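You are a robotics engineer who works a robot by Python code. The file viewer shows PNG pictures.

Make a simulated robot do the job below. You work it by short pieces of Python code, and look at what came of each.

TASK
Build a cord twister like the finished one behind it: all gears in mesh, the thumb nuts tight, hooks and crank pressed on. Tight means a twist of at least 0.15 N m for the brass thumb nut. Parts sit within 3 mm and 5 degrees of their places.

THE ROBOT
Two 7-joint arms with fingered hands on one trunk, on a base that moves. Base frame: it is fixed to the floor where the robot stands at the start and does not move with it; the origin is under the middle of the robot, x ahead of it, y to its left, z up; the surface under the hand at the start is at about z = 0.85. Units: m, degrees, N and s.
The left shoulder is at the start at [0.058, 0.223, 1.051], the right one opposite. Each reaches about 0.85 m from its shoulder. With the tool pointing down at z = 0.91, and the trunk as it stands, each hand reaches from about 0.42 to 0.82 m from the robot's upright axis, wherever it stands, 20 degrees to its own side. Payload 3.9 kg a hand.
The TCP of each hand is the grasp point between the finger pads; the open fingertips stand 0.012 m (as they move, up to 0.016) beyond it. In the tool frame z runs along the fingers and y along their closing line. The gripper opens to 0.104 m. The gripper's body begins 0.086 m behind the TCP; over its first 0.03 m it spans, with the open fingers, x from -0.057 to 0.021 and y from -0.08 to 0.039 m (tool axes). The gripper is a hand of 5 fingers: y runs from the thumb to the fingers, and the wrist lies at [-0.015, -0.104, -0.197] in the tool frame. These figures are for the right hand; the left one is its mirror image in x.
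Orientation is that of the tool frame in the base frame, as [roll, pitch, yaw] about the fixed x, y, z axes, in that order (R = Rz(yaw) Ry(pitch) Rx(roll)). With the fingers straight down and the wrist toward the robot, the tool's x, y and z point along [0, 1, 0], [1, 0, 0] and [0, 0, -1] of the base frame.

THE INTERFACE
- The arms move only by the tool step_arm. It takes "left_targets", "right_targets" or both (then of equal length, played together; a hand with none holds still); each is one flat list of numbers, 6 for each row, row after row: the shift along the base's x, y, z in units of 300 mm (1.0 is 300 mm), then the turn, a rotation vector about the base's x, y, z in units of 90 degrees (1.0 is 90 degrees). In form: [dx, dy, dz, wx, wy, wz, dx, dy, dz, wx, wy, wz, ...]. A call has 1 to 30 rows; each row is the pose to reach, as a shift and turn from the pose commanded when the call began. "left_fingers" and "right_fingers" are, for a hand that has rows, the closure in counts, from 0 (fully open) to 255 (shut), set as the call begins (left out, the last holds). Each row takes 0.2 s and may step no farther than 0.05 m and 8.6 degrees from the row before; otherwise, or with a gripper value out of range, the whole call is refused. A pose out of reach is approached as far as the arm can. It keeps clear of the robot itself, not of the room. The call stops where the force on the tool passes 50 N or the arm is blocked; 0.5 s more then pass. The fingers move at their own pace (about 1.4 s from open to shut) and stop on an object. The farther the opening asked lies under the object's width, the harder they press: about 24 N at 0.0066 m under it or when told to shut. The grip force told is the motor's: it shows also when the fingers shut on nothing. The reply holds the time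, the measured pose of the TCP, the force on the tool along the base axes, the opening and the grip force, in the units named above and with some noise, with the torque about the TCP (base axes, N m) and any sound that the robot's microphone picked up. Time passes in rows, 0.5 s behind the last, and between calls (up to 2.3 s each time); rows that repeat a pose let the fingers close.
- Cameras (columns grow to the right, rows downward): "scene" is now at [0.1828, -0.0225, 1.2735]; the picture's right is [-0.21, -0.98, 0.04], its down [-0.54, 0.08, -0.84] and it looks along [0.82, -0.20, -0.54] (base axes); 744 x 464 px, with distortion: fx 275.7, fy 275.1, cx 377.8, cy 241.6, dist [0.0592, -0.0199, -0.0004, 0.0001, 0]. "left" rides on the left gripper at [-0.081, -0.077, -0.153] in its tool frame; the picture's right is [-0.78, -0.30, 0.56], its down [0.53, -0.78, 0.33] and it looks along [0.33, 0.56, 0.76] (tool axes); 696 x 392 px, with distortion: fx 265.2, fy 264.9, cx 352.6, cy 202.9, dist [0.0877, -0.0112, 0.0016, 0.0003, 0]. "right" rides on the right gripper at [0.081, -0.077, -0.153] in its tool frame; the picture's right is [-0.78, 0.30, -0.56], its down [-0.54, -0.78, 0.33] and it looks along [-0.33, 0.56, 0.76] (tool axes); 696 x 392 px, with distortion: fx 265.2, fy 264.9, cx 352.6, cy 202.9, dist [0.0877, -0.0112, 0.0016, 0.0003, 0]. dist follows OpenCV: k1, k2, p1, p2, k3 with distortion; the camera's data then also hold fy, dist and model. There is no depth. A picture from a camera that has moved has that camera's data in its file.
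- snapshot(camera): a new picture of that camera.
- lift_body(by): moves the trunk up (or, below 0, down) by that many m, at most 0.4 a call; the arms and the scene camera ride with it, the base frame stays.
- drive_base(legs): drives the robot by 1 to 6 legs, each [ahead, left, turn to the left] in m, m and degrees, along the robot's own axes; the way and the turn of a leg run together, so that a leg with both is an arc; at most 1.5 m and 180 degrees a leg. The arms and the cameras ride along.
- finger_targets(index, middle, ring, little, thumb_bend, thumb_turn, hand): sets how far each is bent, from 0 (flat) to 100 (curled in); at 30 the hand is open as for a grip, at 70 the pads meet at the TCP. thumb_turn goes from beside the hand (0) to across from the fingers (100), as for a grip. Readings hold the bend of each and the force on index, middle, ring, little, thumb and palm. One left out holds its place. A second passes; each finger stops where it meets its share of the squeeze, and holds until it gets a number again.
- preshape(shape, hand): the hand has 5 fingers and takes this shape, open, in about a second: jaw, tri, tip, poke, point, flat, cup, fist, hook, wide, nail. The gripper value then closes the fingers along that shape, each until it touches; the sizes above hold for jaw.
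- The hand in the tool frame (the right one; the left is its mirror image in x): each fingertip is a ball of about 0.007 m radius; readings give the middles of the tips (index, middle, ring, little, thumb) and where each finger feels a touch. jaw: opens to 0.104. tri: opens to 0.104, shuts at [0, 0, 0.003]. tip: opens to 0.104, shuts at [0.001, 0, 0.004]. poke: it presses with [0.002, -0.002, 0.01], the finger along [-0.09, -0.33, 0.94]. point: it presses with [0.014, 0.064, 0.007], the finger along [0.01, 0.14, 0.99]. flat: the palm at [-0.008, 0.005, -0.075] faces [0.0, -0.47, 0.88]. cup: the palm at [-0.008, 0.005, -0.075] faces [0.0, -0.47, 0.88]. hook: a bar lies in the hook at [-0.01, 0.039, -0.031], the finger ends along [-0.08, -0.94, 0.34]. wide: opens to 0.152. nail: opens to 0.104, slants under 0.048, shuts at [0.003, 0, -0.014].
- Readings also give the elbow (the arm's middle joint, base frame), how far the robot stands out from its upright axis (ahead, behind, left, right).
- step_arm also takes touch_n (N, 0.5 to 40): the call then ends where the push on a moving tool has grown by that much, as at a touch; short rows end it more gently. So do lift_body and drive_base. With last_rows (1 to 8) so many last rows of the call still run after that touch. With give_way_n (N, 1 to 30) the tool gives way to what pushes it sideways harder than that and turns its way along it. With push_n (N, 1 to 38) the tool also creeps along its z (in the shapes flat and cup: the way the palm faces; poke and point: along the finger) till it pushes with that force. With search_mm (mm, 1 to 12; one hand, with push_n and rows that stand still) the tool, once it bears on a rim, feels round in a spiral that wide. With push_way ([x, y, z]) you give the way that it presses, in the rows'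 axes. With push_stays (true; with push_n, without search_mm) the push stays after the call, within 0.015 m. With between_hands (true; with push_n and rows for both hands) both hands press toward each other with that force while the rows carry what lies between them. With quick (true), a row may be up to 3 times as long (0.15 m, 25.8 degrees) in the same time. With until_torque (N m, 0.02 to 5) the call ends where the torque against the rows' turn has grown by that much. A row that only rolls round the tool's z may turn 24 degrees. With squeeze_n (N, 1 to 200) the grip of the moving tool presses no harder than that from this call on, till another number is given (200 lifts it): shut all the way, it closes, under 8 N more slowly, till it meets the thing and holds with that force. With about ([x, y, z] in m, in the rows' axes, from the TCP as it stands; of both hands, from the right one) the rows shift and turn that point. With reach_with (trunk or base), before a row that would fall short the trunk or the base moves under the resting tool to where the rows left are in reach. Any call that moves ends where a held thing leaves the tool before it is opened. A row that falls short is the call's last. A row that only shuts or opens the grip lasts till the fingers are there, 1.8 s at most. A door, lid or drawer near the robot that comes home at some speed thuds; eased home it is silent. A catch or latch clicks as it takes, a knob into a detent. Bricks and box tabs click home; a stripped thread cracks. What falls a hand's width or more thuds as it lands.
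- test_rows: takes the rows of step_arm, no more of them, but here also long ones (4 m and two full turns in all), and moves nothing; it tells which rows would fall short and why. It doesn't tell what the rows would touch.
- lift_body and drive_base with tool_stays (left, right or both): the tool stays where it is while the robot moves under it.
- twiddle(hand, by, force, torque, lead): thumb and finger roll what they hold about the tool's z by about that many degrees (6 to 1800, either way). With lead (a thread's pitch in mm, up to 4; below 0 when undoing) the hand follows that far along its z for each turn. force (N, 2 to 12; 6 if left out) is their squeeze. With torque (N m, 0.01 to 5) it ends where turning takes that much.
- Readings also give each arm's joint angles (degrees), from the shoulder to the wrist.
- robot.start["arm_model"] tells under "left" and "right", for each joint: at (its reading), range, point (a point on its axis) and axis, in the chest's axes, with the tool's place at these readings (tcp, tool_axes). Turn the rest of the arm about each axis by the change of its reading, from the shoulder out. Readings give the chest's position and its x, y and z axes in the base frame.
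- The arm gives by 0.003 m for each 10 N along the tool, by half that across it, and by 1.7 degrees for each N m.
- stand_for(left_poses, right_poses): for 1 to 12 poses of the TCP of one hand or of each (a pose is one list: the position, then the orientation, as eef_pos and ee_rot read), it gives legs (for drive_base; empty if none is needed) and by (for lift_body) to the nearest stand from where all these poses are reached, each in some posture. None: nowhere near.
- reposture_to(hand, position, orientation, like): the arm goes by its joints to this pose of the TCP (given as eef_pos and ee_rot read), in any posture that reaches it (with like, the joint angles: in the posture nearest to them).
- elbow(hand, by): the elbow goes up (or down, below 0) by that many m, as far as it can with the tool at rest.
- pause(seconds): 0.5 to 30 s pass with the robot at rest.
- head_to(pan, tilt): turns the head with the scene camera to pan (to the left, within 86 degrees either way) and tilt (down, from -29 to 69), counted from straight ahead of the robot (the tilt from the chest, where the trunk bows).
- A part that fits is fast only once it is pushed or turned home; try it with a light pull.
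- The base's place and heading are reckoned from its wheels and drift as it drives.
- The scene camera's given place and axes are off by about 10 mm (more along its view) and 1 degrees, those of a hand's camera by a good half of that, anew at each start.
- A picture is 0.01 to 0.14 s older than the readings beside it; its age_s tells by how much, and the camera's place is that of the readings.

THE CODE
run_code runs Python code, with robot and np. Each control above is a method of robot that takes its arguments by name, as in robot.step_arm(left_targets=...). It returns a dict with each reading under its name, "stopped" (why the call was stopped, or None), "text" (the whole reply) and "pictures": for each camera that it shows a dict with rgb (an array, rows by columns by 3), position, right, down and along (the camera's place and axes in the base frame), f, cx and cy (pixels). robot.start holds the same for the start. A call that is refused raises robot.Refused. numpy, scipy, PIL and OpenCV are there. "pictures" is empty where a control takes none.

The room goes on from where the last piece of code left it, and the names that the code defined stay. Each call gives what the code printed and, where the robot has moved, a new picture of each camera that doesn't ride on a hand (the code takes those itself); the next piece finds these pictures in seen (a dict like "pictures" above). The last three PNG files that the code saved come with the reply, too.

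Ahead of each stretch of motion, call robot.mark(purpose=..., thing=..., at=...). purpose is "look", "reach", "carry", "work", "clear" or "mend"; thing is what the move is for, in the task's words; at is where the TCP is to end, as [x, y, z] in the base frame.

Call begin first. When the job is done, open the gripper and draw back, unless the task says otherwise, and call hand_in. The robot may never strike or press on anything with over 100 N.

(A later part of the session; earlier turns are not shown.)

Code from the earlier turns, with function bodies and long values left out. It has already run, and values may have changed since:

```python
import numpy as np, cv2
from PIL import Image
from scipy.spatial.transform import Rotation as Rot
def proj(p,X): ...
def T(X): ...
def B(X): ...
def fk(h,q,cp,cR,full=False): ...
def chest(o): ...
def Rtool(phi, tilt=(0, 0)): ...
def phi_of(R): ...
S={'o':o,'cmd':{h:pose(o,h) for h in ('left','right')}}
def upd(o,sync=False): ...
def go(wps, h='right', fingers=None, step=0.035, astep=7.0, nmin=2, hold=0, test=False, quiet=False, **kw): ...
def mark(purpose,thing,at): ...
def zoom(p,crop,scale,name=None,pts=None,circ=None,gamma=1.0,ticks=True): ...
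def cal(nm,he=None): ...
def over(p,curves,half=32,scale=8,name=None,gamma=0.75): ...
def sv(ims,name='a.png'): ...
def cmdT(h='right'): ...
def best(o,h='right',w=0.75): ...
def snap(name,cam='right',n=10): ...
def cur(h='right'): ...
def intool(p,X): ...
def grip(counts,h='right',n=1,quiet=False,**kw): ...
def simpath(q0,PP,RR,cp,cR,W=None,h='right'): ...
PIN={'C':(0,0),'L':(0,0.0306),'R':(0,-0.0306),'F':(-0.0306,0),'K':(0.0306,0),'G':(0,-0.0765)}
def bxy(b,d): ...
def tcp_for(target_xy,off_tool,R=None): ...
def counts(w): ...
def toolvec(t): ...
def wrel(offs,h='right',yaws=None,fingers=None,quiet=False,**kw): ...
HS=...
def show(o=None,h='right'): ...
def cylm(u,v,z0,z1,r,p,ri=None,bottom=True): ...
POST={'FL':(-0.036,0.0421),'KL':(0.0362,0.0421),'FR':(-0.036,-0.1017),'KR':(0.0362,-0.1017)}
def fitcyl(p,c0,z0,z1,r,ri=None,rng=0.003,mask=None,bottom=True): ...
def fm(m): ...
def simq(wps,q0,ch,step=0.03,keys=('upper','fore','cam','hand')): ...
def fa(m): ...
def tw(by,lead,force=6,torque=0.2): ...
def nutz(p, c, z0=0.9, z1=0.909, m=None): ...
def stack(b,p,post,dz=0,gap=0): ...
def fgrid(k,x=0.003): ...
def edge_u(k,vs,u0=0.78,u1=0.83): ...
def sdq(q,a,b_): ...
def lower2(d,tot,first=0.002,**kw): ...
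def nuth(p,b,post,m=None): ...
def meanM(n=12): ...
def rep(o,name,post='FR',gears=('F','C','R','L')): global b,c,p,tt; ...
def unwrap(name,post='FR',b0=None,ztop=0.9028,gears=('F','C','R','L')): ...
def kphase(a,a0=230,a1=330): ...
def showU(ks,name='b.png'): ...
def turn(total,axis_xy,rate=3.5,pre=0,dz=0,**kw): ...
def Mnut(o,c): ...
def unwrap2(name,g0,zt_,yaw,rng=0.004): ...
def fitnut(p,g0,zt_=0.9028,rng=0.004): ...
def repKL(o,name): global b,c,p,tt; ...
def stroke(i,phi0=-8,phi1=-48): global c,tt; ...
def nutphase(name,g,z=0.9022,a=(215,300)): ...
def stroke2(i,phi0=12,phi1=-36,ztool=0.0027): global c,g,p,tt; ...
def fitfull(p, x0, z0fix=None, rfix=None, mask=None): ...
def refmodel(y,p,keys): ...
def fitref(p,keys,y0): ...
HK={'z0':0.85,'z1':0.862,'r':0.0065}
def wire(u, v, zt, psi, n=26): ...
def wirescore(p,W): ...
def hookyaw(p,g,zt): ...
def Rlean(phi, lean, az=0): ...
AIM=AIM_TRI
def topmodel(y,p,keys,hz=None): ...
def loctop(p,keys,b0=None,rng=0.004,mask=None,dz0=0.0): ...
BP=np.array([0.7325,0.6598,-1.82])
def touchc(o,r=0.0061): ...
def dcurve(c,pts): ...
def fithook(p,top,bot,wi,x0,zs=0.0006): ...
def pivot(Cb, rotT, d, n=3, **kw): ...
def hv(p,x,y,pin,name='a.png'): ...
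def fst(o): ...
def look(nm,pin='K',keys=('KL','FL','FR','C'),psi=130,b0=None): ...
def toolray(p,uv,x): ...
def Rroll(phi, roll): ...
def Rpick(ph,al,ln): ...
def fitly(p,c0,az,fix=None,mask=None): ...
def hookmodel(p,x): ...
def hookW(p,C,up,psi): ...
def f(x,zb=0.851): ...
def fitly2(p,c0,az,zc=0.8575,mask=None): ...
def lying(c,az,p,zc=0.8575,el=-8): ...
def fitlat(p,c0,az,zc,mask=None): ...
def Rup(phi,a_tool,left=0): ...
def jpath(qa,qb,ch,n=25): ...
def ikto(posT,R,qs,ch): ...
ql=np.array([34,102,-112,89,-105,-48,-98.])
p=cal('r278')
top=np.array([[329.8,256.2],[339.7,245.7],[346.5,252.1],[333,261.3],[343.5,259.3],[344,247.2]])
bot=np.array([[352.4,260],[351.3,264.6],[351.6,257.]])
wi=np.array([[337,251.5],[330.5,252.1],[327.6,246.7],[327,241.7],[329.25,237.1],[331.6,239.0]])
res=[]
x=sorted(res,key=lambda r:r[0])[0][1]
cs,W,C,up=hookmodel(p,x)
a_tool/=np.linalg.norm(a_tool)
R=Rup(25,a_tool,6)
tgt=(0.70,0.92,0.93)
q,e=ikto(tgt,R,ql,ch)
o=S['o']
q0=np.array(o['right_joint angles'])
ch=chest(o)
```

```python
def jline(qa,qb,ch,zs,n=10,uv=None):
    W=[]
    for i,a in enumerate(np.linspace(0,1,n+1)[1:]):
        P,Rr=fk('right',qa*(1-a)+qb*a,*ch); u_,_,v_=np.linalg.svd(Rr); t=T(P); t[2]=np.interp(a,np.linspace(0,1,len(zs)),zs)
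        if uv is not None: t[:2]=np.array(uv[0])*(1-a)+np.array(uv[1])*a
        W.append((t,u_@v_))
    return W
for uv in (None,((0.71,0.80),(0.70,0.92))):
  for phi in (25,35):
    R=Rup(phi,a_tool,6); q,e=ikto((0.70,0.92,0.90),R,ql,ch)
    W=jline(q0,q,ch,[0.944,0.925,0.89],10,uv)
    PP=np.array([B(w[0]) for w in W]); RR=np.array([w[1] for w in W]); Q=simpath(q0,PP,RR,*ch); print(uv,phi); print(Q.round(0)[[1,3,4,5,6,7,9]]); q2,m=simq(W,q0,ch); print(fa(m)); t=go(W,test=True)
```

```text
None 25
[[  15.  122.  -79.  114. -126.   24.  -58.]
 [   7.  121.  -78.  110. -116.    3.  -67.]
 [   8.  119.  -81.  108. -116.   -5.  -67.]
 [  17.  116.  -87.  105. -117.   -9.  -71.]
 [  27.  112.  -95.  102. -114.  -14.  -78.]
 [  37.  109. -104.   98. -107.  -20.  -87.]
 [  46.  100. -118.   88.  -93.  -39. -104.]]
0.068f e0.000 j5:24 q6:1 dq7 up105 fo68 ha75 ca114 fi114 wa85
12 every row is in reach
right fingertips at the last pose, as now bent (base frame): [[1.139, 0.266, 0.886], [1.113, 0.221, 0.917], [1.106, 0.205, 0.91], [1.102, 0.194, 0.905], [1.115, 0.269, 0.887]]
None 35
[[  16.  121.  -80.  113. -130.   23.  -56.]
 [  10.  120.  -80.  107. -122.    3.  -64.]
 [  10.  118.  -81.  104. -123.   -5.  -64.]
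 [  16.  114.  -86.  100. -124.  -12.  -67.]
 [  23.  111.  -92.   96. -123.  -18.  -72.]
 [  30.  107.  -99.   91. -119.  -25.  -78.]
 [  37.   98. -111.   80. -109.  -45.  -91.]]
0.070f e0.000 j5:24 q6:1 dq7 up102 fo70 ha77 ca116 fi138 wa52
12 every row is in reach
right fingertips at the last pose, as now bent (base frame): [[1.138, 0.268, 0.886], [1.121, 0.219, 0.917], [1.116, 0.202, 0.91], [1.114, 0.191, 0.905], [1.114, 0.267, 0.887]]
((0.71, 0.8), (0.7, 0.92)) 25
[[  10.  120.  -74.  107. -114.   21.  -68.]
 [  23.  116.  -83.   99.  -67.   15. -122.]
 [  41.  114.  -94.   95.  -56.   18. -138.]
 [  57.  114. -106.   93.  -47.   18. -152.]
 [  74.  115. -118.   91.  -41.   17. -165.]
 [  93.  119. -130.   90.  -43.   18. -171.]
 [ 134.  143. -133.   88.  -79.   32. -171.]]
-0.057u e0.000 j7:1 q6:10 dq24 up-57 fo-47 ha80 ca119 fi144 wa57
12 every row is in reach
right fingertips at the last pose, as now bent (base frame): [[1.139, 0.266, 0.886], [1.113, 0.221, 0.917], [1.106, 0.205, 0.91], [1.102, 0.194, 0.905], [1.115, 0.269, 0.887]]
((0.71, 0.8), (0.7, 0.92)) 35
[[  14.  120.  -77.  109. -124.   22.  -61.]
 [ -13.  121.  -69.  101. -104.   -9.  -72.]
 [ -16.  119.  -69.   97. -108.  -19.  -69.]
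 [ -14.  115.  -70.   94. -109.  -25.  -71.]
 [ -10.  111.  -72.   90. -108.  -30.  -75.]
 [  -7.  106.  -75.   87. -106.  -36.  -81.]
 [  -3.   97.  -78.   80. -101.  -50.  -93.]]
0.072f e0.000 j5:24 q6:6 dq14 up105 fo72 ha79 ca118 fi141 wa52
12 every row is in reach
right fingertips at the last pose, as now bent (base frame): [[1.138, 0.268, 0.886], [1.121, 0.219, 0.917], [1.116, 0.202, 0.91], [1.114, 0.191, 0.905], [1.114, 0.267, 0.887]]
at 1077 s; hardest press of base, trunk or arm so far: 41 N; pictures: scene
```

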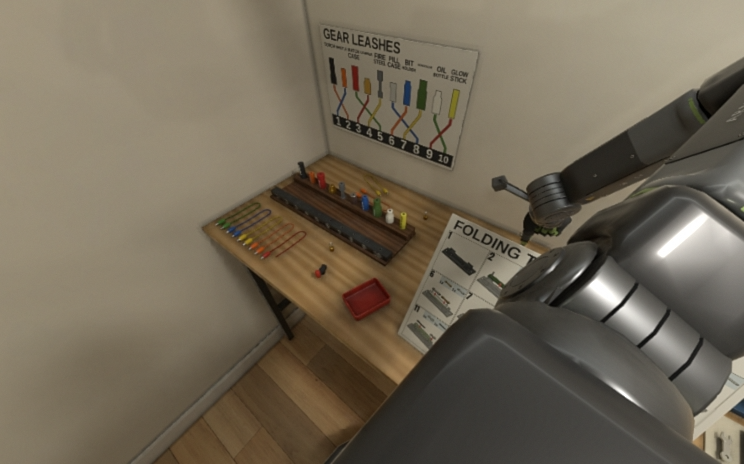

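```python
R=Rup(30,a_tool,6); q,e=ikto((0.70,0.92,0.90),R,ql,ch)
W=jline(q0,q,ch,[0.944,0.925,0.885],10)
PP=np.array([B(w[0]) for w in W]); RR=np.array([w[1] for w in W]); Q=simpath(q0,PP,RR,*ch); print(Q.round(0))
mark('mend','hook',(0.70,0.92,0.863))
o=go(W[:6],touch_n=None) if False else go(W[:6]); fst(o)
```

```text
[[  18.  121.  -79.  115. -135.   34.  -51.]
 [  16.  122.  -79.  114. -128.   24.  -57.]
 [  12.  121.  -79.  111. -122.   13.  -62.]
 [   9.  121.  -79.  109. -119.    3.  -65.]
 [  10.  118.  -81.  106. -120.   -5.  -66.]
 [  17.  115.  -86.  103. -120.  -10.  -69.]
 [  26.  111.  -94.   99. -119.  -15.  -75.]
 [  35.  108. -102.   94. -114.  -22.  -82.]
 [  40.  103. -110.   89. -108.  -31.  -91.]
 [  43.   98. -117.   83. -101.  -42.  -97.]]
pos [0.6662 0.8686 0.9158] read [-0.5  0.7 -0.3] cmd [-0.7 -1.6  1.2] phi 18.4 z [-0.45   0.357] F [-0.1 -0.2 -0.9] M [ 0.   -0.04 -0.02] open 0.0072 ff [2.8, 0.0, 0.0, 0.1, 2.6, 0.0]
  q [19, 115, -88, 103, -122, -8, -68] clr 0.099 wall elb [0.572 0.655 1.379] t 1079.2
bend [65.0, 97.0, 99.0, 100.0, 66.0, 100.0] ff [2.8, 0.0, 0.0, 0.1, 2.6, 0.0] touch [[0.0005, 0.0073, 0.0052], None, None, None, [0.001, -0.0056, 0.0038]] 
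 tips [[0.0007, 0.0126, 0.0049], [-0.0083, -0.0026, -0.0536], [-0.0011, -0.012, 0.0024]] tip
at 1079 s; hardest press of base, trunk or arm so far: 41 N; pictures: scene
```

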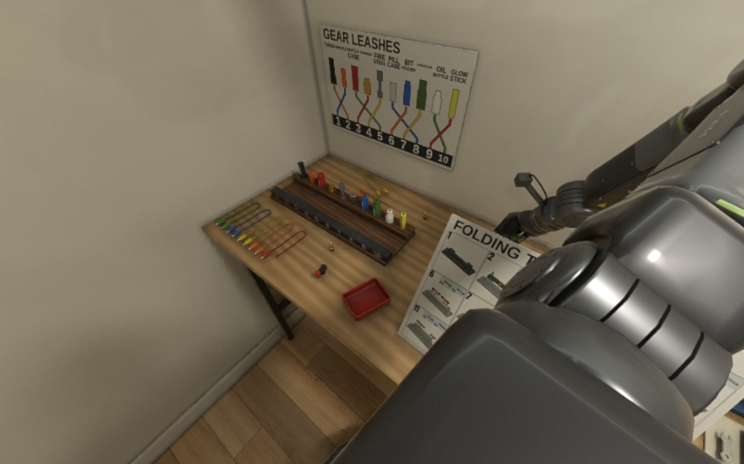

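```python
W2=W[6:-1]+[((0.70,0.92,0.872),R)]
q2,m=simq(W2,np.array(S['o']['right_joint angles']),chest(S['o'])); print(q2.round(0),fa(m))
o=go(W2); fst(o)
p=snap('r279'); Image.fromarray(p['rgb']).resize((1392,784),Image.BICUBIC).save('b.png')
cs,Wi,C,up=hookmodel(p,x); print(up,C, 'lowest',(C-0.012*up)[2]-0.0065*np.hypot(*up[:2])); sv([zoom(p,(318,225,368,275),14,gamma=0.5),zoom(p,(318,225,368,275),14,gamma=0.5,circ=[proj(p,B(c)) for c in cs])])
```

```text
[  45.   96. -120.   81.  -99.  -43.  -98.] 0.094u e0.000 j3:27 q6:10 dq6 up94 fo103 ha133 ca136 fi127 wa68
pos [0.6989 0.92   0.8709] read [-1.2  0.1  0.3] cmd [1.1 0.  1.1] phi 30.8 z [-0.402  0.646] F [-0.5 -1.1 -0.8] M [ 0.01 -0.   -0.01] open 0.0056 ff [3.3, 0.0, 0.0, 0.1, 3.0, 0.0]
  q [42, 96, -118, 81, -98, -44, -99] clr 0.069 wall elb [0.595 0.675 1.271] t 1080.9
bend [65.0, 98.0, 100.0, 100.0, 67.0, 100.0] ff [3.3, 0.0, 0.0, 0.1, 3.0, 0.0] touch [[0.002, 0.0064, 0.005], None, None, None, [0.0016, -0.0059, 0.0041]] 
 tips [[0.0015, 0.0117, 0.0044], [-0.0084, -0.0021, -0.0549], [0.0009, -0.012, 0.0033]] tip
[-0.0690002   0.09310739  0.99326229] [0.69696347 0.92487532 0.8714523 ] lowest 0.8587798810565831
at 1081 s; hardest press of base, trunk or arm so far: 41 N; pictures: scene, b.png, a.png
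```

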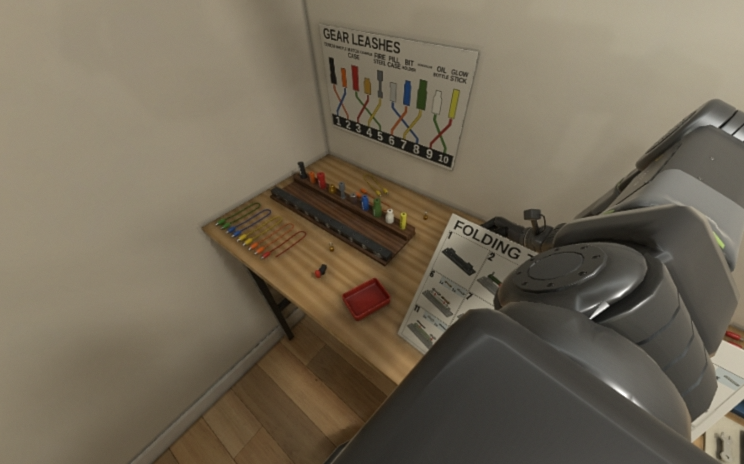

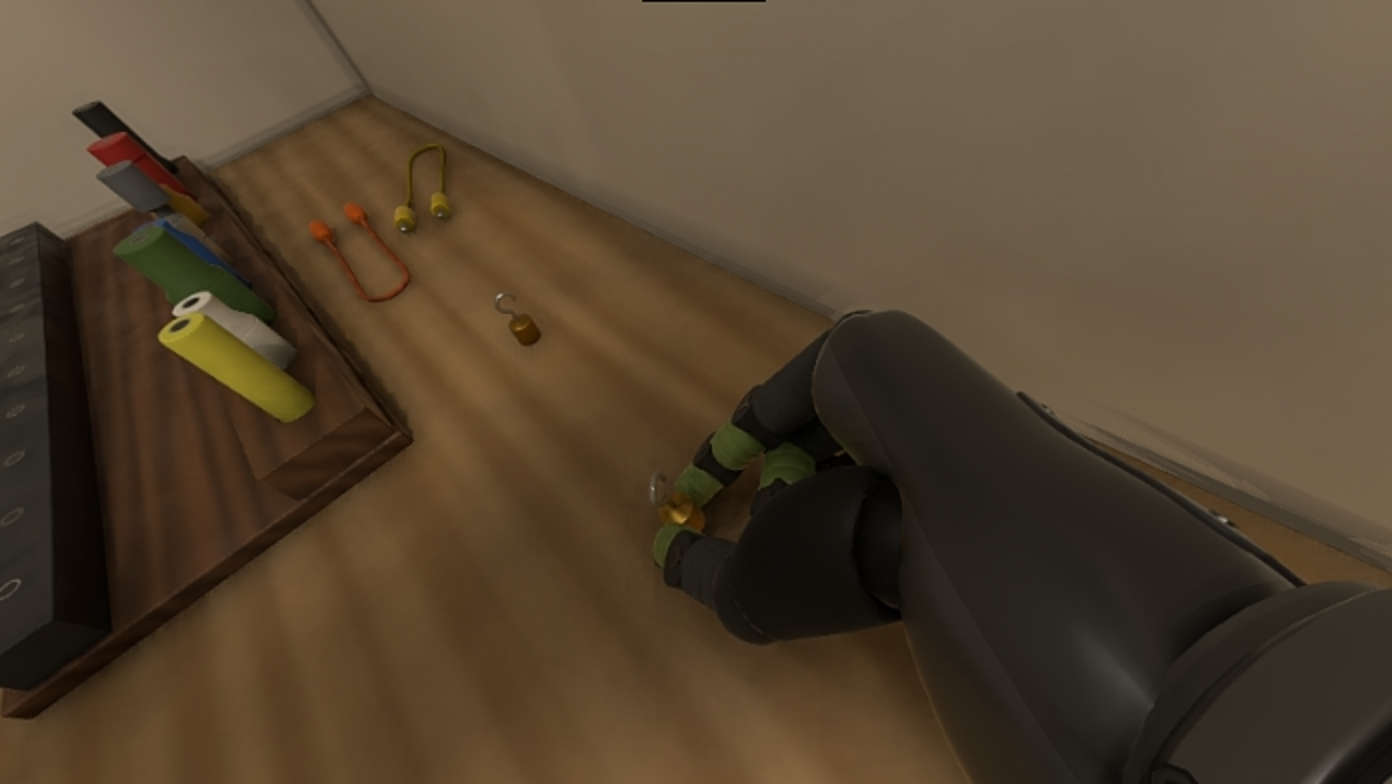

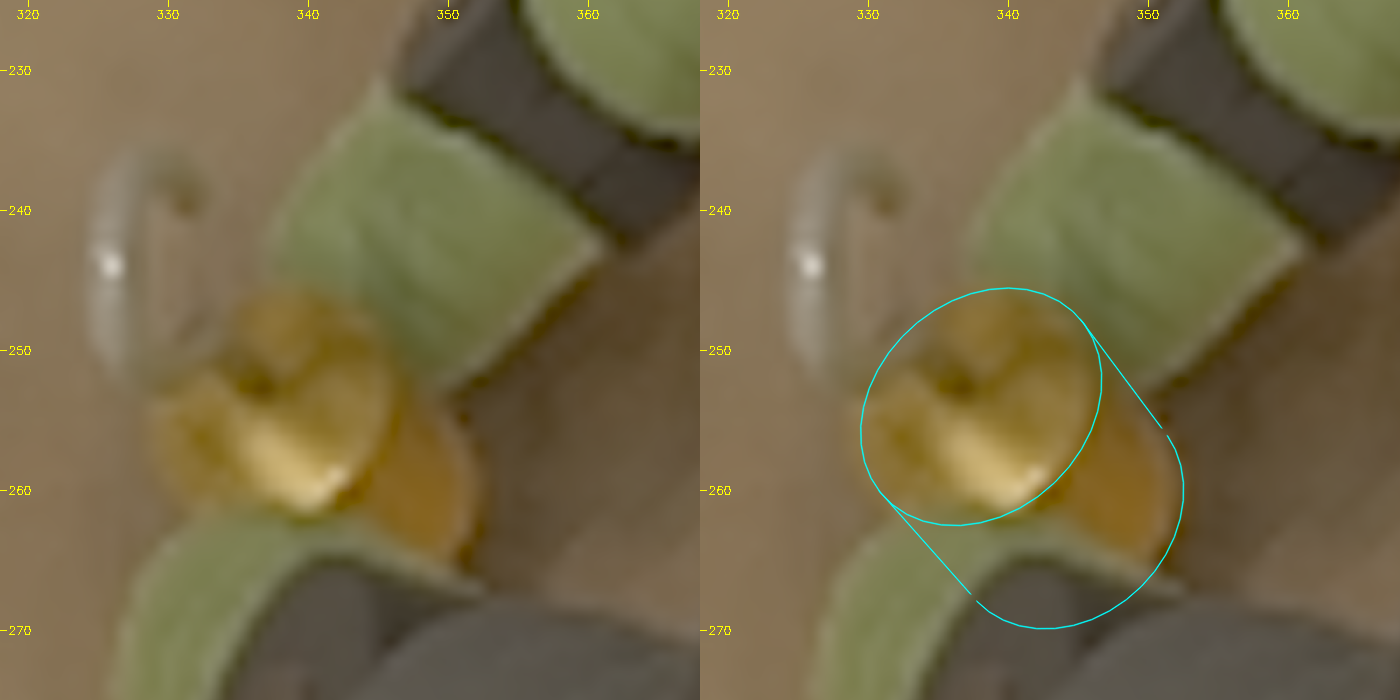

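```python
o=wrel([(0,0,-z) for z in (0.003,0.005,0.0065,0.0075,0.0083)],touch_n=1.2); fst(o)
p=snap('r280'); cs,Wi,C,up=hookmodel(p,x); print(up,C, 'lowest',(C-0.012*up)[2]-0.0065*np.hypot(*up[:2])); sv([zoom(cal('r279'),(318,225,368,275),14,gamma=0.5),zoom(p,(318,225,368,275),14,gamma=0.5)]); zoom(p,(280,200,400,310),8,'b.png',gamma=0.6)
```

```text
pos [0.6996 0.9214 0.8634] read [-1. -0.  0.] cmd [ 0.4 -1.4  0.3] phi 30.7 z [-0.401  0.647] F [-0.4  0.2  0. ] M [ 0.02 -0.02  0.03] open 0.0056 ff [3.2, 0.1, 0.1, 0.0, 3.0, 0.1]
  q [42, 94, -119, 80, -97, -45, -99] clr 0.069 wall elb [0.596 0.681 1.264] t 1082.1
bend [65.0, 98.0, 99.0, 100.0, 67.0, 100.0] ff [3.2, 0.1, 0.1, 0.0, 3.0, 0.1] touch [[0.0016, 0.0071, 0.005], None, None, None, [0.0017, -0.0053, 0.0049]] 
 tips [[0.0015, 0.0117, 0.0044], [-0.0079, -0.0039, -0.0537], [0.0009, -0.012, 0.0033]] tip
[-0.06918989  0.09216233  0.99333724] [0.69766616 0.92630014 0.8638749 ] lowest 0.8512057727630463
at 1082 s; hardest press of base, trunk or arm so far: 41 N; pictures: scene, a.png, b.png
```

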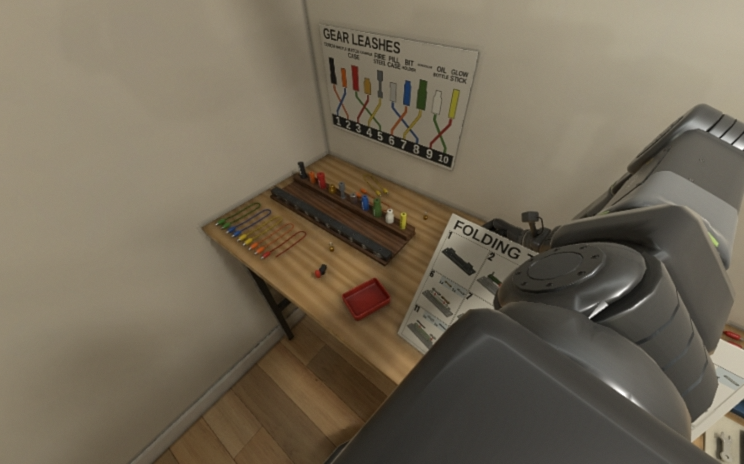

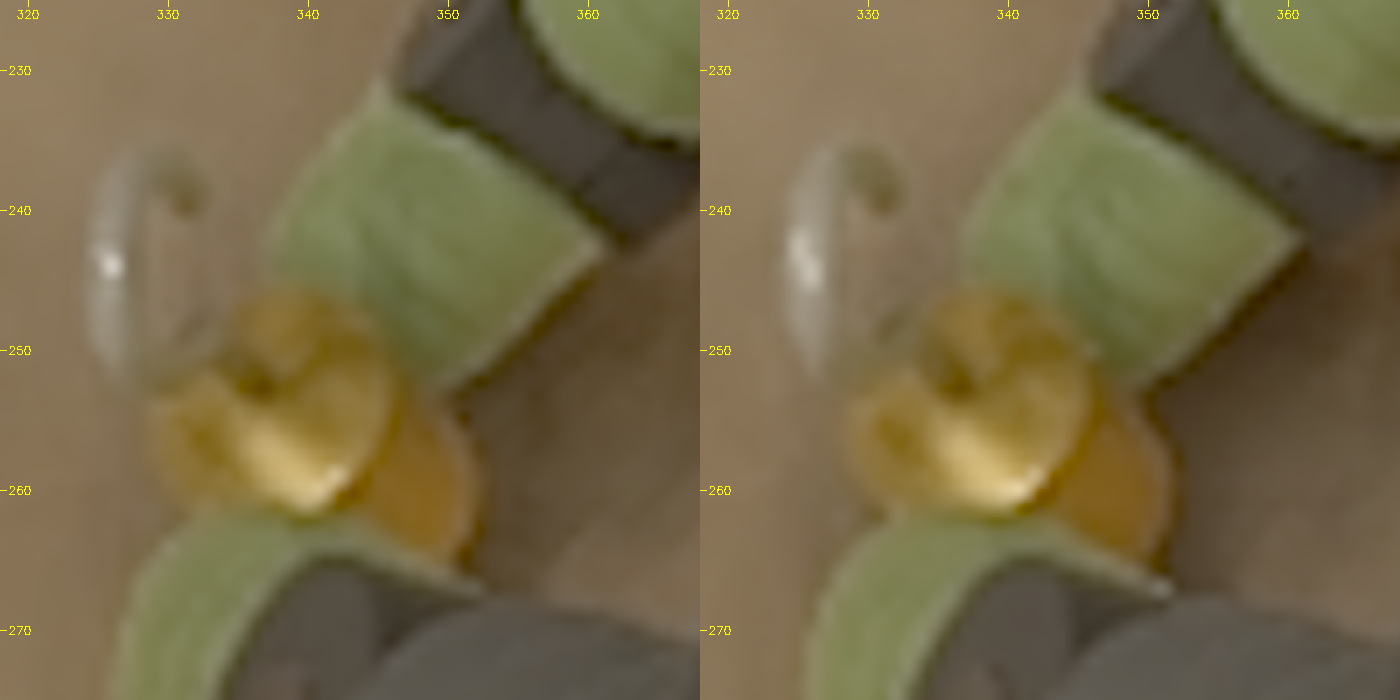

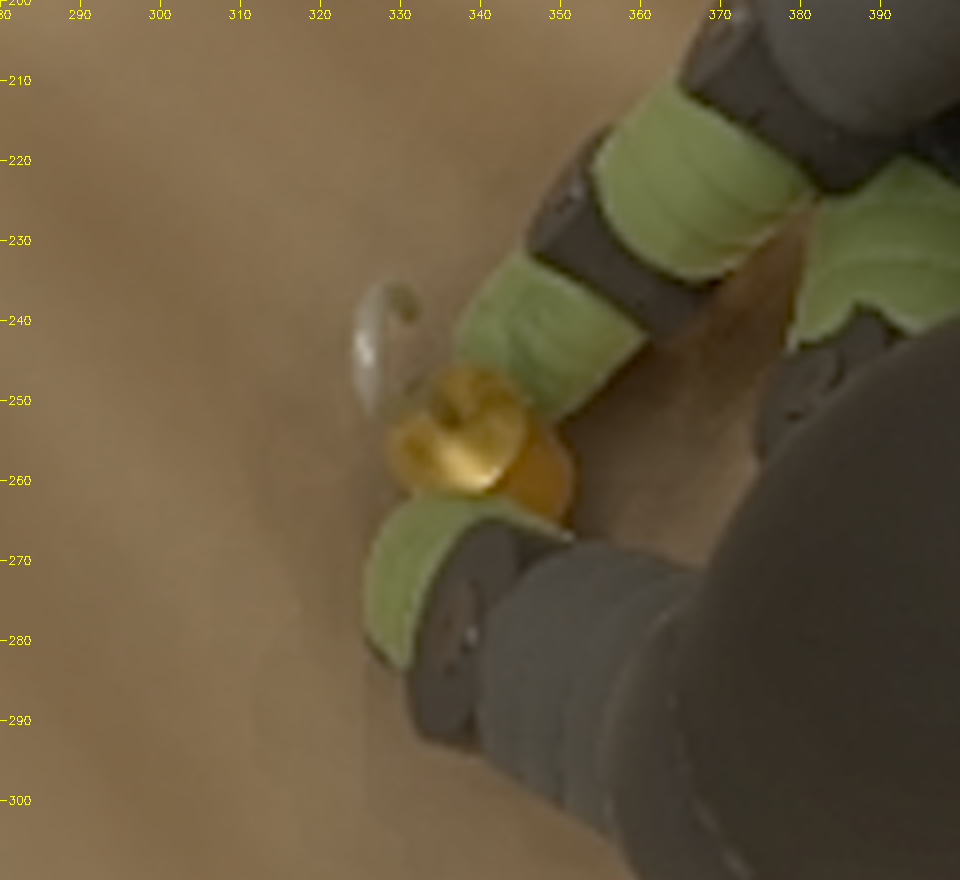

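```python
mark('clear','hook',cur())
o=grip(185); fst(o)
p=snap('r281'); g,s=fitcyl(p,(0.698,0.9255),**HK,rng=0.004,mask=np.ones(p['rgb'].shape[:2],np.float32)); print(g,s)
zoom(p,(280,200,400,310),8,'b.png',gamma=0.6,circ=[proj(p,B(c)) for c in cylm(*g,HK['z0'],HK['z1'],HK['r'],p)])
```

```text
pos [0.6996 0.9209 0.8635] read [-1.   0.3  0.1] cmd [ 0.4 -0.9  0.2] phi 30.7 z [-0.401  0.646] F [-0.5  0.3  0.9] M [-0.05 -0.05 -0.01] open 0.0284 ff [0.0, 0.1, 0.1, 0.9, 0.0, 0.1]
  q [42, 94, -119, 80, -97, -45, -99] clr 0.069 wall elb [0.596 0.68  1.265] t 1083.9
bend [58.0, 93.0, 95.0, 96.0, 60.0, 100.0] ff [0.0, 0.1, 0.1, 0.9, 0.0, 0.1] touch [None, None, None, [-0.0512, 0.0154, -0.0402], None] 
 tips [[-0.0002, 0.0223, 0.0039], [-0.0079, -0.0039, -0.047], [0.0, -0.0221, 0.003]] tip
[0.69840645 0.9239596 ] 0.48390644304711544
at 1084 s; hardest press of base, trunk or arm so far: 41 N; pictures: scene, b.png
```

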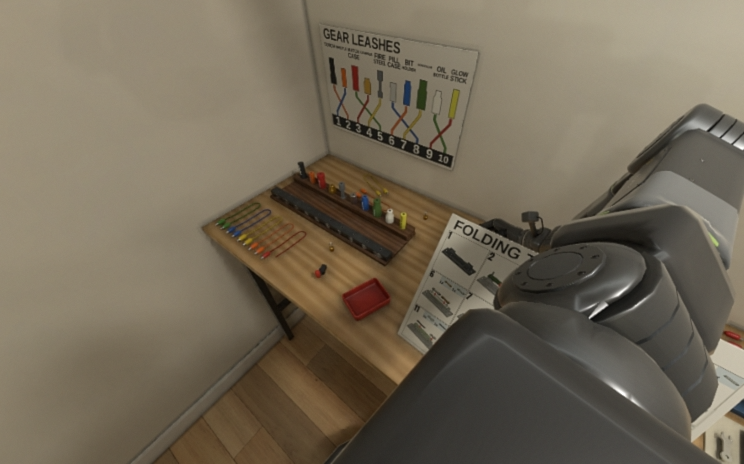

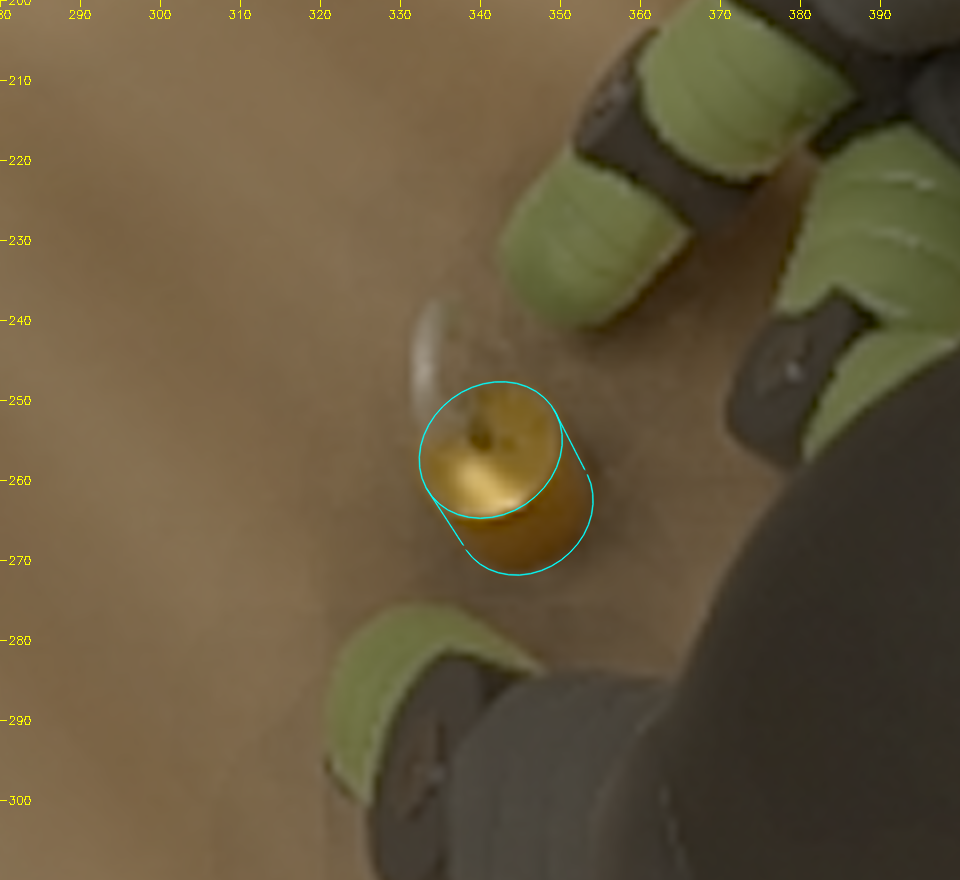

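```python
H2=g.copy(); o=S['o']; q1=np.array(o['right_joint angles']); ch=chest(o); R1=S['cmd']['right'][1]
w0=[(cmdT()+[0.001,-0.003,0.012],R1),(cmdT()+[0.002,-0.008,0.04],R1)]
q1b,m=simq(w0,q1,ch); print(q1b.round(0),fa(m))
for phi in (-15,-5,5):
  for qs in ([16,100,-66,104,-143,56,-52],[25,102,-76,104,-146,56,-52]):
    qe,e=ikto((0.697,0.922,0.925),Rtool(phi),np.array(qs,float),ch)
    W=jline(q1b,qe,ch,[0.9035,0.93,0.925],10)
    PP=np.array([B(w[0]) for w in W]); RR=np.array([w[1] for w in W]); Q=simpath(q1b,PP,RR,*ch); print(phi,qe.round(0)); print(Q.round(0)[[1,3,4,5,6,9]]); q2,m=simq(w0+W,q1,ch); print(q2.round(0),fa(m)); q3,m=simq([((0.698,0.924,0.8625),phi)],q2,ch); print('   pick',q3.round(0),fa(m))
```

```text
[  43.  102. -115.   85. -104.  -41.  -96.] 0.097u e0.000 j3:29 q6:40 dq2 up97 fo104 ha168 ca156 fi146 wa66
-15 [  21.   99.  -57.  107. -129.   73.  -53.]
[[  36.  108.  -97.   95. -118.  -15.  -78.]
 [   3.  113.  -66.  101. -126.   -2.  -56.]
 [ -12.  119.  -55.  104. -123.    1.  -51.]
 [ -21.  122.  -48.  105. -118.    7.  -48.]
 [ -26.  125.  -43.  106. -115.   14.  -46.]
 [ -37.  125.  -27.  107. -117.   44.  -32.]]
[ -37.  125.  -28.  107. -117.   43.  -31.] 0.043f e0.000 j2:21 q6:0 dq13 up99 fo43 ha50 ca101 fi126 wa66
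   pick [ -53.  118.  -14.  100. -123.   46.  -27.] 0.040f e0.000 j1:12 q6:44 dq5 up140 fo40 ha50 ca78 fi116 wa148
-15 [  31.   98.  -65.  107. -129.   74.  -54.]
[[  36.  108.  -97.   95. -118.  -15.  -78.]
 [   3.  113.  -66.  102. -126.   -2.  -56.]
 [ -11.  118.  -55.  104. -122.    2.  -51.]
 [ -20.  122.  -48.  105. -118.    7.  -49.]
 [ -25.  124.  -43.  106. -114.   15.  -47.]
 [ -36.  123.  -27.  107. -117.   45.  -33.]]
[ -36.  124.  -27.  107. -117.   45.  -32.] 0.043f e0.000 j2:22 q6:0 dq13 up99 fo43 ha50 ca101 fi125 wa67
   pick [ -52.  117.  -13.  100. -123.   47.  -28.] 0.040f e0.000 j1:13 q6:45 dq5 up138 fo40 ha50 ca78 fi116 wa148
-5 [  20.  102.  -59.  109. -132.   64.  -57.]
[[  36.  108.  -98.   95. -118.  -17.  -79.]
 [   9.  113.  -72.  102. -128.   -3.  -59.]
 [  -4.  117.  -61.  104. -126.    1.  -55.]
 [ -12.  120.  -54.  106. -123.    7.  -53.]
 [ -16.  121.  -49.  107. -121.   16.  -52.]
 [ -23.  116.  -33.  109. -128.   49.  -41.]]
[ -23.  116.  -33.  109. -128.   49.  -41.] 0.042f e0.000 j2:26 q6:1 dq11 up99 fo42 ha49 ca97 fi130 wa66
   pick [ -34.  101.  -19.  102. -136.   56.  -44.] 0.042f e0.000 j5:27 q6:50 dq5 up115 fo42 ha49 ca83 fi121 wa156
-5 [  30.  101.  -67.  109. -133.   66.  -58.]
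[[  37.  108.  -98.   95. -118.  -16.  -80.]
 [  10.  113.  -72.  102. -127.   -3.  -60.]
 [  -4.  117.  -61.  105. -126.    1.  -56.]
 [ -11.  119.  -54.  106. -123.    8.  -54.]
 [ -14.  120.  -49.  107. -121.   17.  -53.]
 [ -21.  115.  -34.  109. -128.   50.  -42.]]
[ -21.  115.  -34.  109. -128.   50.  -42.] 0.042f e0.000 j2:27 q6:1 dq11 up99 fo42 ha49 ca97 fi128 wa66
   pick [ -31.  100.  -21.  102. -137.   57.  -46.] 0.042f e0.000 j5:27 q6:51 dq5 up112 fo42 ha49 ca83 fi121 wa155
5 [  19.  105.  -61.  110. -137.   56.  -60.]
[[  37.  108. -100.   95. -118.  -18.  -81.]
 [  15.  113.  -77.  102. -129.   -5.  -63.]
 [   3.  116.  -67.  104. -129.   -0.  -58.]
 [  -4.  118.  -60.  106. -128.    6.  -57.]
 [  -7.  118.  -55.  108. -127.   15.  -57.]
 [  -9.  111.  -44.  110. -136.   48.  -50.]]
[  -9.  111.  -44.  110. -136.   48.  -50.] 0.046f e0.000 j5:27 q6:1 dq10 up99 fo46 ha53 ca96 fi134 wa66
   pick [ -12.   99.  -40.  103. -144.   52.  -51.] 0.046f e0.000 j5:20 q6:48 dq4 up112 fo46 ha53 ca94 fi127 wa155
5 [  28.  104.  -69.  110. -137.   58.  -63.]
[[  37.  108.  -99.   95. -118.  -18.  -82.]
 [  15.  112.  -77.  102. -129.   -5.  -64.]
 [   4.  116.  -67.  105. -129.    0.  -60.]
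 [  -3.  117.  -60.  107. -127.    7.  -59.]
 [  -5.  118.  -56.  108. -126.   16.  -58.]
 [  -7.  111.  -45.  110. -136.   49.  -51.]]
[  -7.  111.  -45.  110. -136.   49.  -51.] 0.046f e0.000 j5:27 q6:1 dq10 up99 fo46 ha53 ca96 fi131 wa66
   pick [ -10.   98.  -42.  103. -144.   52.  -52.] 0.046f e0.000 j5:20 q6:49 dq4 up111 fo46 ha53 ca94 fi127 wa155
at 1084 s; hardest press of base, trunk or arm so far: 41 N; pictures: none, as the robot has not moved
```

```python
K=bxy(BP,PIN['K']); print({k:bxy(BP,PIN[k]).round(3) for k in PIN},{k:bxy(BP,POST[k]).round(3) for k in POST})
for phi,via in [(5,None),(10,None),(15,None)]:
    qe,e=ikto((0.697,0.922,0.925),Rtool(phi),np.array([25,102,-76,104,-146,56,-52.]),ch)
    for zs in ([0.9035,0.93,0.925],[0.9035,0.905,0.905,0.925]):
        W=jline(q1b,qe,ch,zs,10); q2,m=simq(w0+W,q1,ch); print(phi,zs,q2.round(0),fa(m), [np.round(w[0],3).tolist() for w in W[1::3]])
        q3,m=simq([((0.698,0.924,0.8625),phi)],q2,ch); print('   pick',q3.round(0),fa(m))
        q4,m=simq([((0.698,0.924,0.89),phi),((0.73,0.78,0.935),-15),((*K,0.93),-32),((*K,0.906),-32)],q3,ch); print('   K',q4.round(0),fa(m))
```

```text
{'C': array([0.732, 0.66 ]), 'L': array([0.733, 0.69 ]), 'R': array([0.732, 0.629]), 'F': array([0.702, 0.661]), 'K': array([0.763, 0.659]), 'G': array([0.73 , 0.584])} {'FL': array([0.698, 0.703]), 'KL': array([0.77 , 0.701]), 'FR': array([0.693, 0.559]), 'KR': array([0.765, 0.557])}
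5 [0.9035, 0.93, 0.925] [  -7.  111.  -45.  110. -136.   49.  -51.] 0.046f e0.000 j5:27 q6:1 dq10 up99 fo46 ha53 ca96 fi131 wa66 [[0.677, 0.922, 0.914], [0.661, 0.922, 0.93], [0.676, 0.92, 0.927]]
   pick [ -10.   98.  -42.  103. -144.   52.  -52.] 0.046f e0.000 j5:20 q6:49 dq4 up111 fo46 ha53 ca94 fi127 wa155
   K [   1.  116.  -87.  102. -136.   27.  -20.] 0.047f e0.000 j5:22 q6:25 dq6 up123 fo47 ha55 ca106 fi132 wa51
5 [0.9035, 0.905, 0.905, 0.925] [   7.  107.  -53.  110. -137.   53.  -57.] 0.046f e0.000 j5:27 q6:1 dq8 up99 fo46 ha53 ca96 fi128 wa66 [[0.677, 0.922, 0.904], [0.661, 0.922, 0.905], [0.676, 0.92, 0.913]]
   pick [   5.   96.  -54.  103. -144.   54.  -55.] 0.046f e0.000 j5:19 q6:53 dq3 up105 fo46 ha53 ca94 fi127 wa155
   K [  10.  116.  -92.  102. -134.   30.  -26.] 0.047f e0.000 j5:22 q6:28 dq5 up116 fo47 ha55 ca106 fi132 wa51
10 [0.9035, 0.93, 0.925] [  -0.  110.  -51.  111. -140.   47.  -55.] 0.049f e0.000 j5:24 q6:2 dq9 up98 fo49 ha56 ca93 fi133 wa66 [[0.677, 0.92, 0.914], [0.66, 0.919, 0.93], [0.675, 0.918, 0.927]]
   pick [  -2.   98.  -50.  104. -147.   49.  -54.] 0.049f e0.000 j5:17 q6:47 dq4 up112 fo49 ha56 ca97 fi130 wa156
   K [   5.  116.  -90.  102. -135.   29.  -23.] 0.049f e0.000 j5:19 q6:27 dq5 up123 fo49 ha58 ca105 fi135 wa51
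10 [0.9035, 0.905, 0.905, 0.925] [  12.  107.  -58.  111. -139.   50.  -60.] 0.049f e0.000 j5:24 q6:0 dq8 up98 fo49 ha56 ca93 fi129 wa66 [[0.677, 0.92, 0.904], [0.66, 0.919, 0.905], [0.675, 0.918, 0.913]]
   pick [  10.   97.  -60.  104. -147.   50.  -57.] 0.049f e0.000 j5:17 q6:50 dq3 up108 fo49 ha56 ca97 fi130 wa156
   K [  14.  116.  -94.  102. -133.   32.  -29.] 0.049f e0.000 j5:19 q6:30 dq5 up117 fo49 ha58 ca105 fi135 wa51
15 [0.9035, 0.93, 0.925] [   6.  109.  -56.  111. -143.   44.  -59.] 0.052f e0.000 j5:21 q6:1 dq8 up98 fo52 ha59 ca88 fi134 wa66 [[0.676, 0.918, 0.914], [0.66, 0.917, 0.93], [0.675, 0.916, 0.927]]
   pick [   4.   99.  -57.  104. -150.   46.  -56.] 0.052f e0.000 j5:13 q6:44 dq4 up114 fo52 ha59 ca93 fi133 wa156
   K [  10.  116.  -92.  102. -134.   30.  -26.] 0.052f e0.000 j5:15 q6:28 dq5 up124 fo52 ha59 ca102 fi138 wa51
15 [0.9035, 0.905, 0.905, 0.925] [  17.  107.  -63.  111. -142.   47.  -63.] 0.052f e0.000 j5:22 q6:1 dq7 up98 fo52 ha59 ca89 fi128 wa66 [[0.676, 0.918, 0.904], [0.66, 0.917, 0.905], [0.675, 0.916, 0.913]]
   pick [  15.   98.  -66.  104. -150.   47.  -59.] 0.052f e0.000 j5:14 q6:46 dq3 up110 fo52 ha59 ca93 fi133 wa156
   K [  19.  116.  -96.  102. -132.   33.  -32.] 0.052f e0.000 j5:16 q6:32 dq5 up119 fo52 ha59 ca102 fi138 wa51
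at 1084 s; hardest press of base, trunk or arm so far: 41 N; pictures: none, as the robot has not moved
```

```python
qe,e=ikto((0.697,0.922,0.925),Rtool(10),np.array([25,102,-76,104,-146,56,-52.]),ch)
W=jline(q1b,qe,ch,[0.9035,0.906,0.906,0.92],10)
mark('clear','hook',W[5][0])
o=go(w0+W[:7],step=0.03)
q2,m=simq(W[7:],np.array(o['right_joint angles']),chest(o)); print(q2.round(0),fa(m))
p=snap('r282'); g,s=fitcyl(p,H2,**HK,rng=0.005,mask=np.ones(p['rgb'].shape[:2],np.float32)); print(g,s); sv([over(p,cylm(*g,HK['z0'],HK['z1'],HK['r'],p),40,8)])
```

```text
pos [0.6673 0.918  0.907 ] read [-0.3  1.1 -0.4] cmd [-0.2 -0.4  0.4] phi 17.7 z [-0.297  0.127] F [0.3 0.5 0.4] M [ 0.01 -0.   -0.01] open 0.0284 ff [0.0, 0.0, 0.1, 0.1, 0.0, 0.1]
  q [12, 111, -67, 106, -126, 20, -70] clr 0.085 fore elb [0.581 0.68  1.364] t 1086.1
[  14.  106.  -60.  110. -140.   50.  -60.] 0.048f e0.000 j5:24 q6:24 dq6 up136 fo48 ha55 ca94 fi136 wa134
[0.69827546 0.92354608] 0.37472888602015286
at 1086 s; hardest press of base, trunk or arm so far: 41 N; pictures: scene, a.png
```

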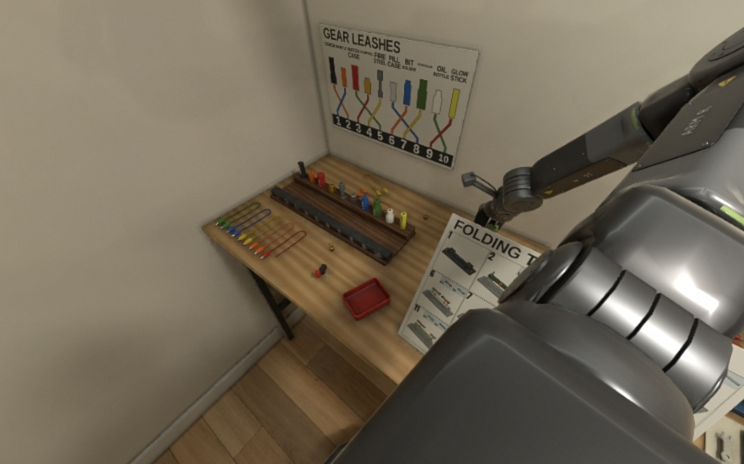

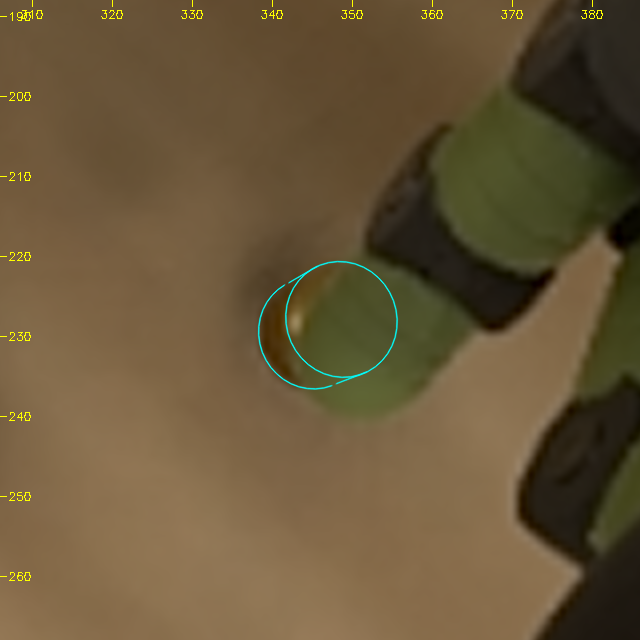

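```python
print(AIM,HK)
mark('reach','hook',(*H2,0.8625))
tx=tcp_for(H2,(AIM[0],AIM[1]),Rtool(10))
o=go([W[7],((*tx,0.915),10)])
o=upd(robot.preshape(shape='tri',hand='right')); S['cmd']['right']=best(o,'right',0.5)
o=go([((*tx,0.899),10)],fingers=counts(0.03),nmin=4); fst(o)
ones=np.ones((392,696),np.float32)
p=snap('r283'); g,s=fitcyl(p,H2,**HK,rng=0.004,mask=ones); print(g,s,intool(p,(*g,0.8585))); sv([over(p,cylm(*g,HK['z0'],HK['z1'],HK['r'],p),40,8)])
```

```text
[-0.0009  0.001 ] {'z0': 0.85, 'z1': 0.862, 'r': 0.0065}
pos [0.6972 0.9255 0.9135] read [ 0.5  0.3 -0.6] cmd [ 0.1 -0.8  1.5] phi 10.1 z [0.001 0.001] F [ 0.9 -0.4  0.1] M [ 0.02  0.01 -0.02] open 0.0284 ff [0.0, 0.0, 0.1, 0.0, 0.1, 0.1]
  q [14, 105, -60, 109, -141, 51, -60] clr 0.048 fore elb [0.59  0.685 1.333] t 1087.7
pos [0.6981 0.926  0.9002] read [-0.4  0.4 -1. ] cmd [-0.9 -1.3 -1.2] phi 10.1 z [0.002 0.002] F [ 0.4 -0.  -0.3] M [-0.01  0.   -0.02] open 0.0342 ff [0.1, 0.1, 0.0, 0.0, 0.1, 0.0]
  q [14, 103, -61, 108, -142, 51, -60] clr 0.05 fore elb [0.592 0.688 1.322] t 1089.9
bend [58.0, 58.0, 95.0, 96.0, 54.0, 100.0] ff [0.1, 0.1, 0.0, 0.0, 0.1, 0.0] touch None 
 tips [[0.0097, 0.0231, 0.0036], [-0.0089, 0.0235, 0.0042], [0.0004, -0.0252, 0.0028]] tri
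[0.69860956 0.92371343] 0.6419460321912914 [-0.00241194  0.0000044   0.04170281]
at 1090 s; hardest press of base, trunk or arm so far: 41 N; pictures: scene, a.png
```

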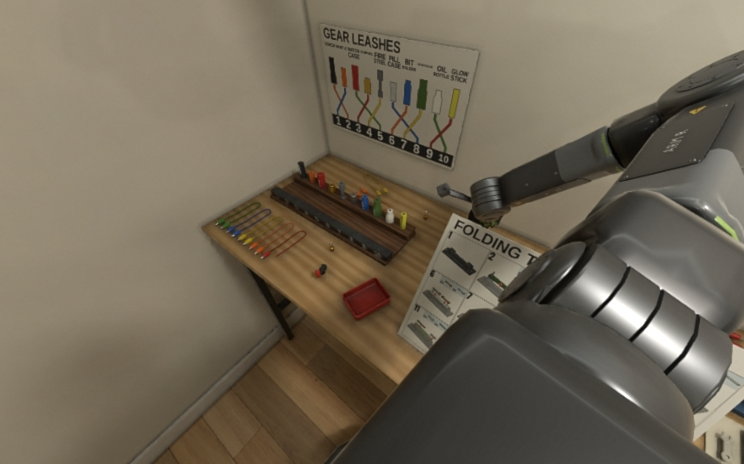

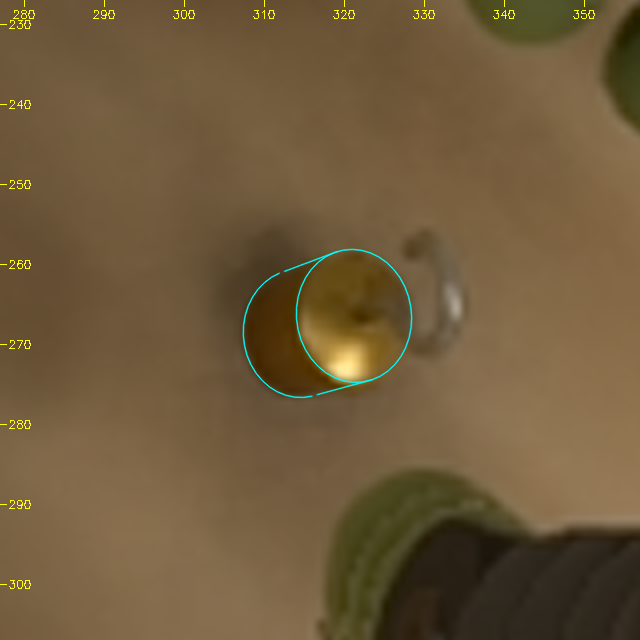

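```python
def down_to(g,prev,name,ztcp=0.8627,D=None):
    D=D or HK
    p=cal(prev); t=intool(p,(*g,ztcp-0.004)); d=toolvec([t[0]-AIM[0],t[1]-AIM[1],0]); c=(cmdT()+cur())/2; dz=ztcp-c[2]
    o=go([(c+[d[0],d[1],dz*0.4],None),(c+[d[0],d[1],dz],None)],step=0.008,touch_n=2.5)
    p=snap(name); g,s=fitcyl(p,g,**D,mask=ones); t=intool(p,(*g,ztcp-0.004)); print(g,round(s,2),t)
    sv([over(p,cylm(*g,D['z0'],D['z1'],D['r'],p),40,8)]); return g,t
H2=g.copy(); g,t=down_to(H2,'r283','r284')
```

```text
pos [0.6964 0.9246 0.8632] read [-0.  -0.5 -1.6] cmd [ 0.5 -0.9 -0.5] phi 10.1 z [0.001 0.001] F [-0.2  0.4  0.1] M [0.01 0.05 0.01] open 0.0299 ff [0.1, 0.0, 0.0, 0.1, 0.0, 0.1]
  q [12, 97, -62, 104, -147, 51, -57] clr 0.05 fore elb [0.597 0.695 1.292] t 1091.9
[0.69751027 0.92383011] 0.53 [-0.00094691  0.00091076  0.00452268]
at 1092 s; hardest press of base, trunk or arm so far: 41 N; pictures: scene, a.png
```

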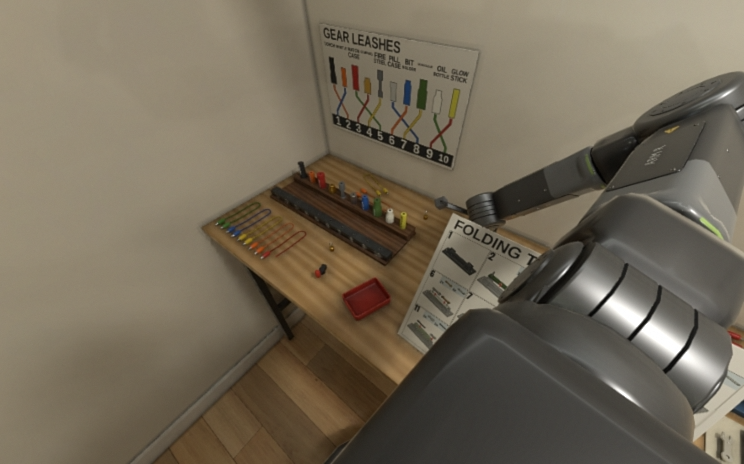

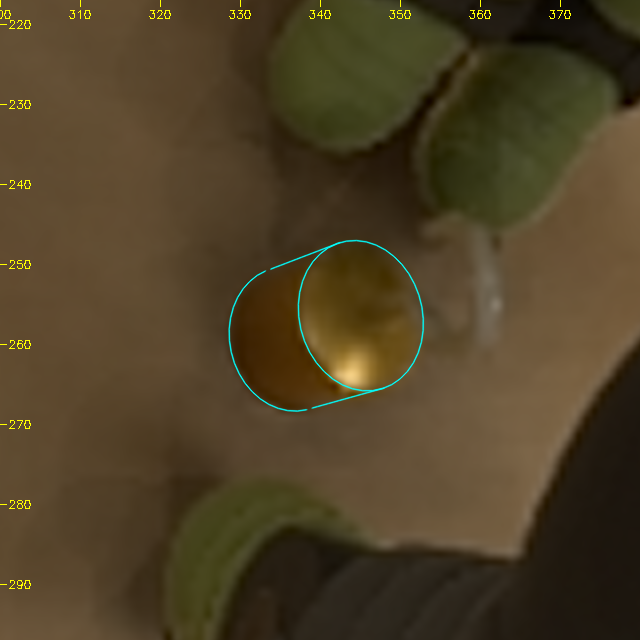

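```python
o=wrel([(0,0,-0.0007),(0,0,-0.0007)],touch_n=2.5)
o=grip(252,squeeze_n=6); fst(o)
p=snap('r285'); x0=np.array([-0.001,0.0015,0.0005,0,0,20.]); cs,Wi,C,up=hookmodel(p,x0)
sv([zoom(cal('r284'),(320,230,370,280),14,gamma=0.5),zoom(p,(320,230,370,280),14,gamma=0.5)])
```

```text
pos [0.6963 0.9242 0.8625] read [-0.2 -0.1 -0.1] cmd [-0.1 -0.  -0. ] phi 10.2 z [-0.     0.002] F [-0.1  0.2  1.1] M [0.   0.04 0.01] open 0.0299 ff [0.0, 0.1, 0.0, 0.0, 1.3, 0.0]
  q [12, 97, -62, 104, -147, 50, -57] clr 0.05 fore elb [0.596 0.695 1.292] t 1092.9
  STOPPED: stopped in row 2 (right hand): the force on the tool changed by as much as was asked; the commanded pose now l
pos [0.6966 0.9239 0.8631] read [-0.9  0.1 -0.3] cmd [-0.3  0.3 -0.6] phi 10.1 z [0.    0.001] F [-1.   0.5  3. ] M [ 0.    0.08 -0.02] open 0.0137 ff [0.1, 0.0, 0.0, 0.0, 2.9, 0.1]
  q [12, 97, -62, 104, -147, 50, -57] clr 0.05 fore elb [0.596 0.695 1.292] t 1093.7
bend [65.0, 65.0, 95.0, 96.0, 64.0, 100.0] ff [0.1, 0.0, 0.0, 0.0, 2.9, 0.1] touch [None, None, None, None, [0.0035, -0.02, 0.0113]] 
 tips [[0.0089, 0.0125, 0.0042], [-0.0091, 0.0125, 0.0042], [0.0003, -0.0164, 0.0034]] tri
at 1094 s; hardest press of base, trunk or arm so far: 41 N; pictures: scene, a.png
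```

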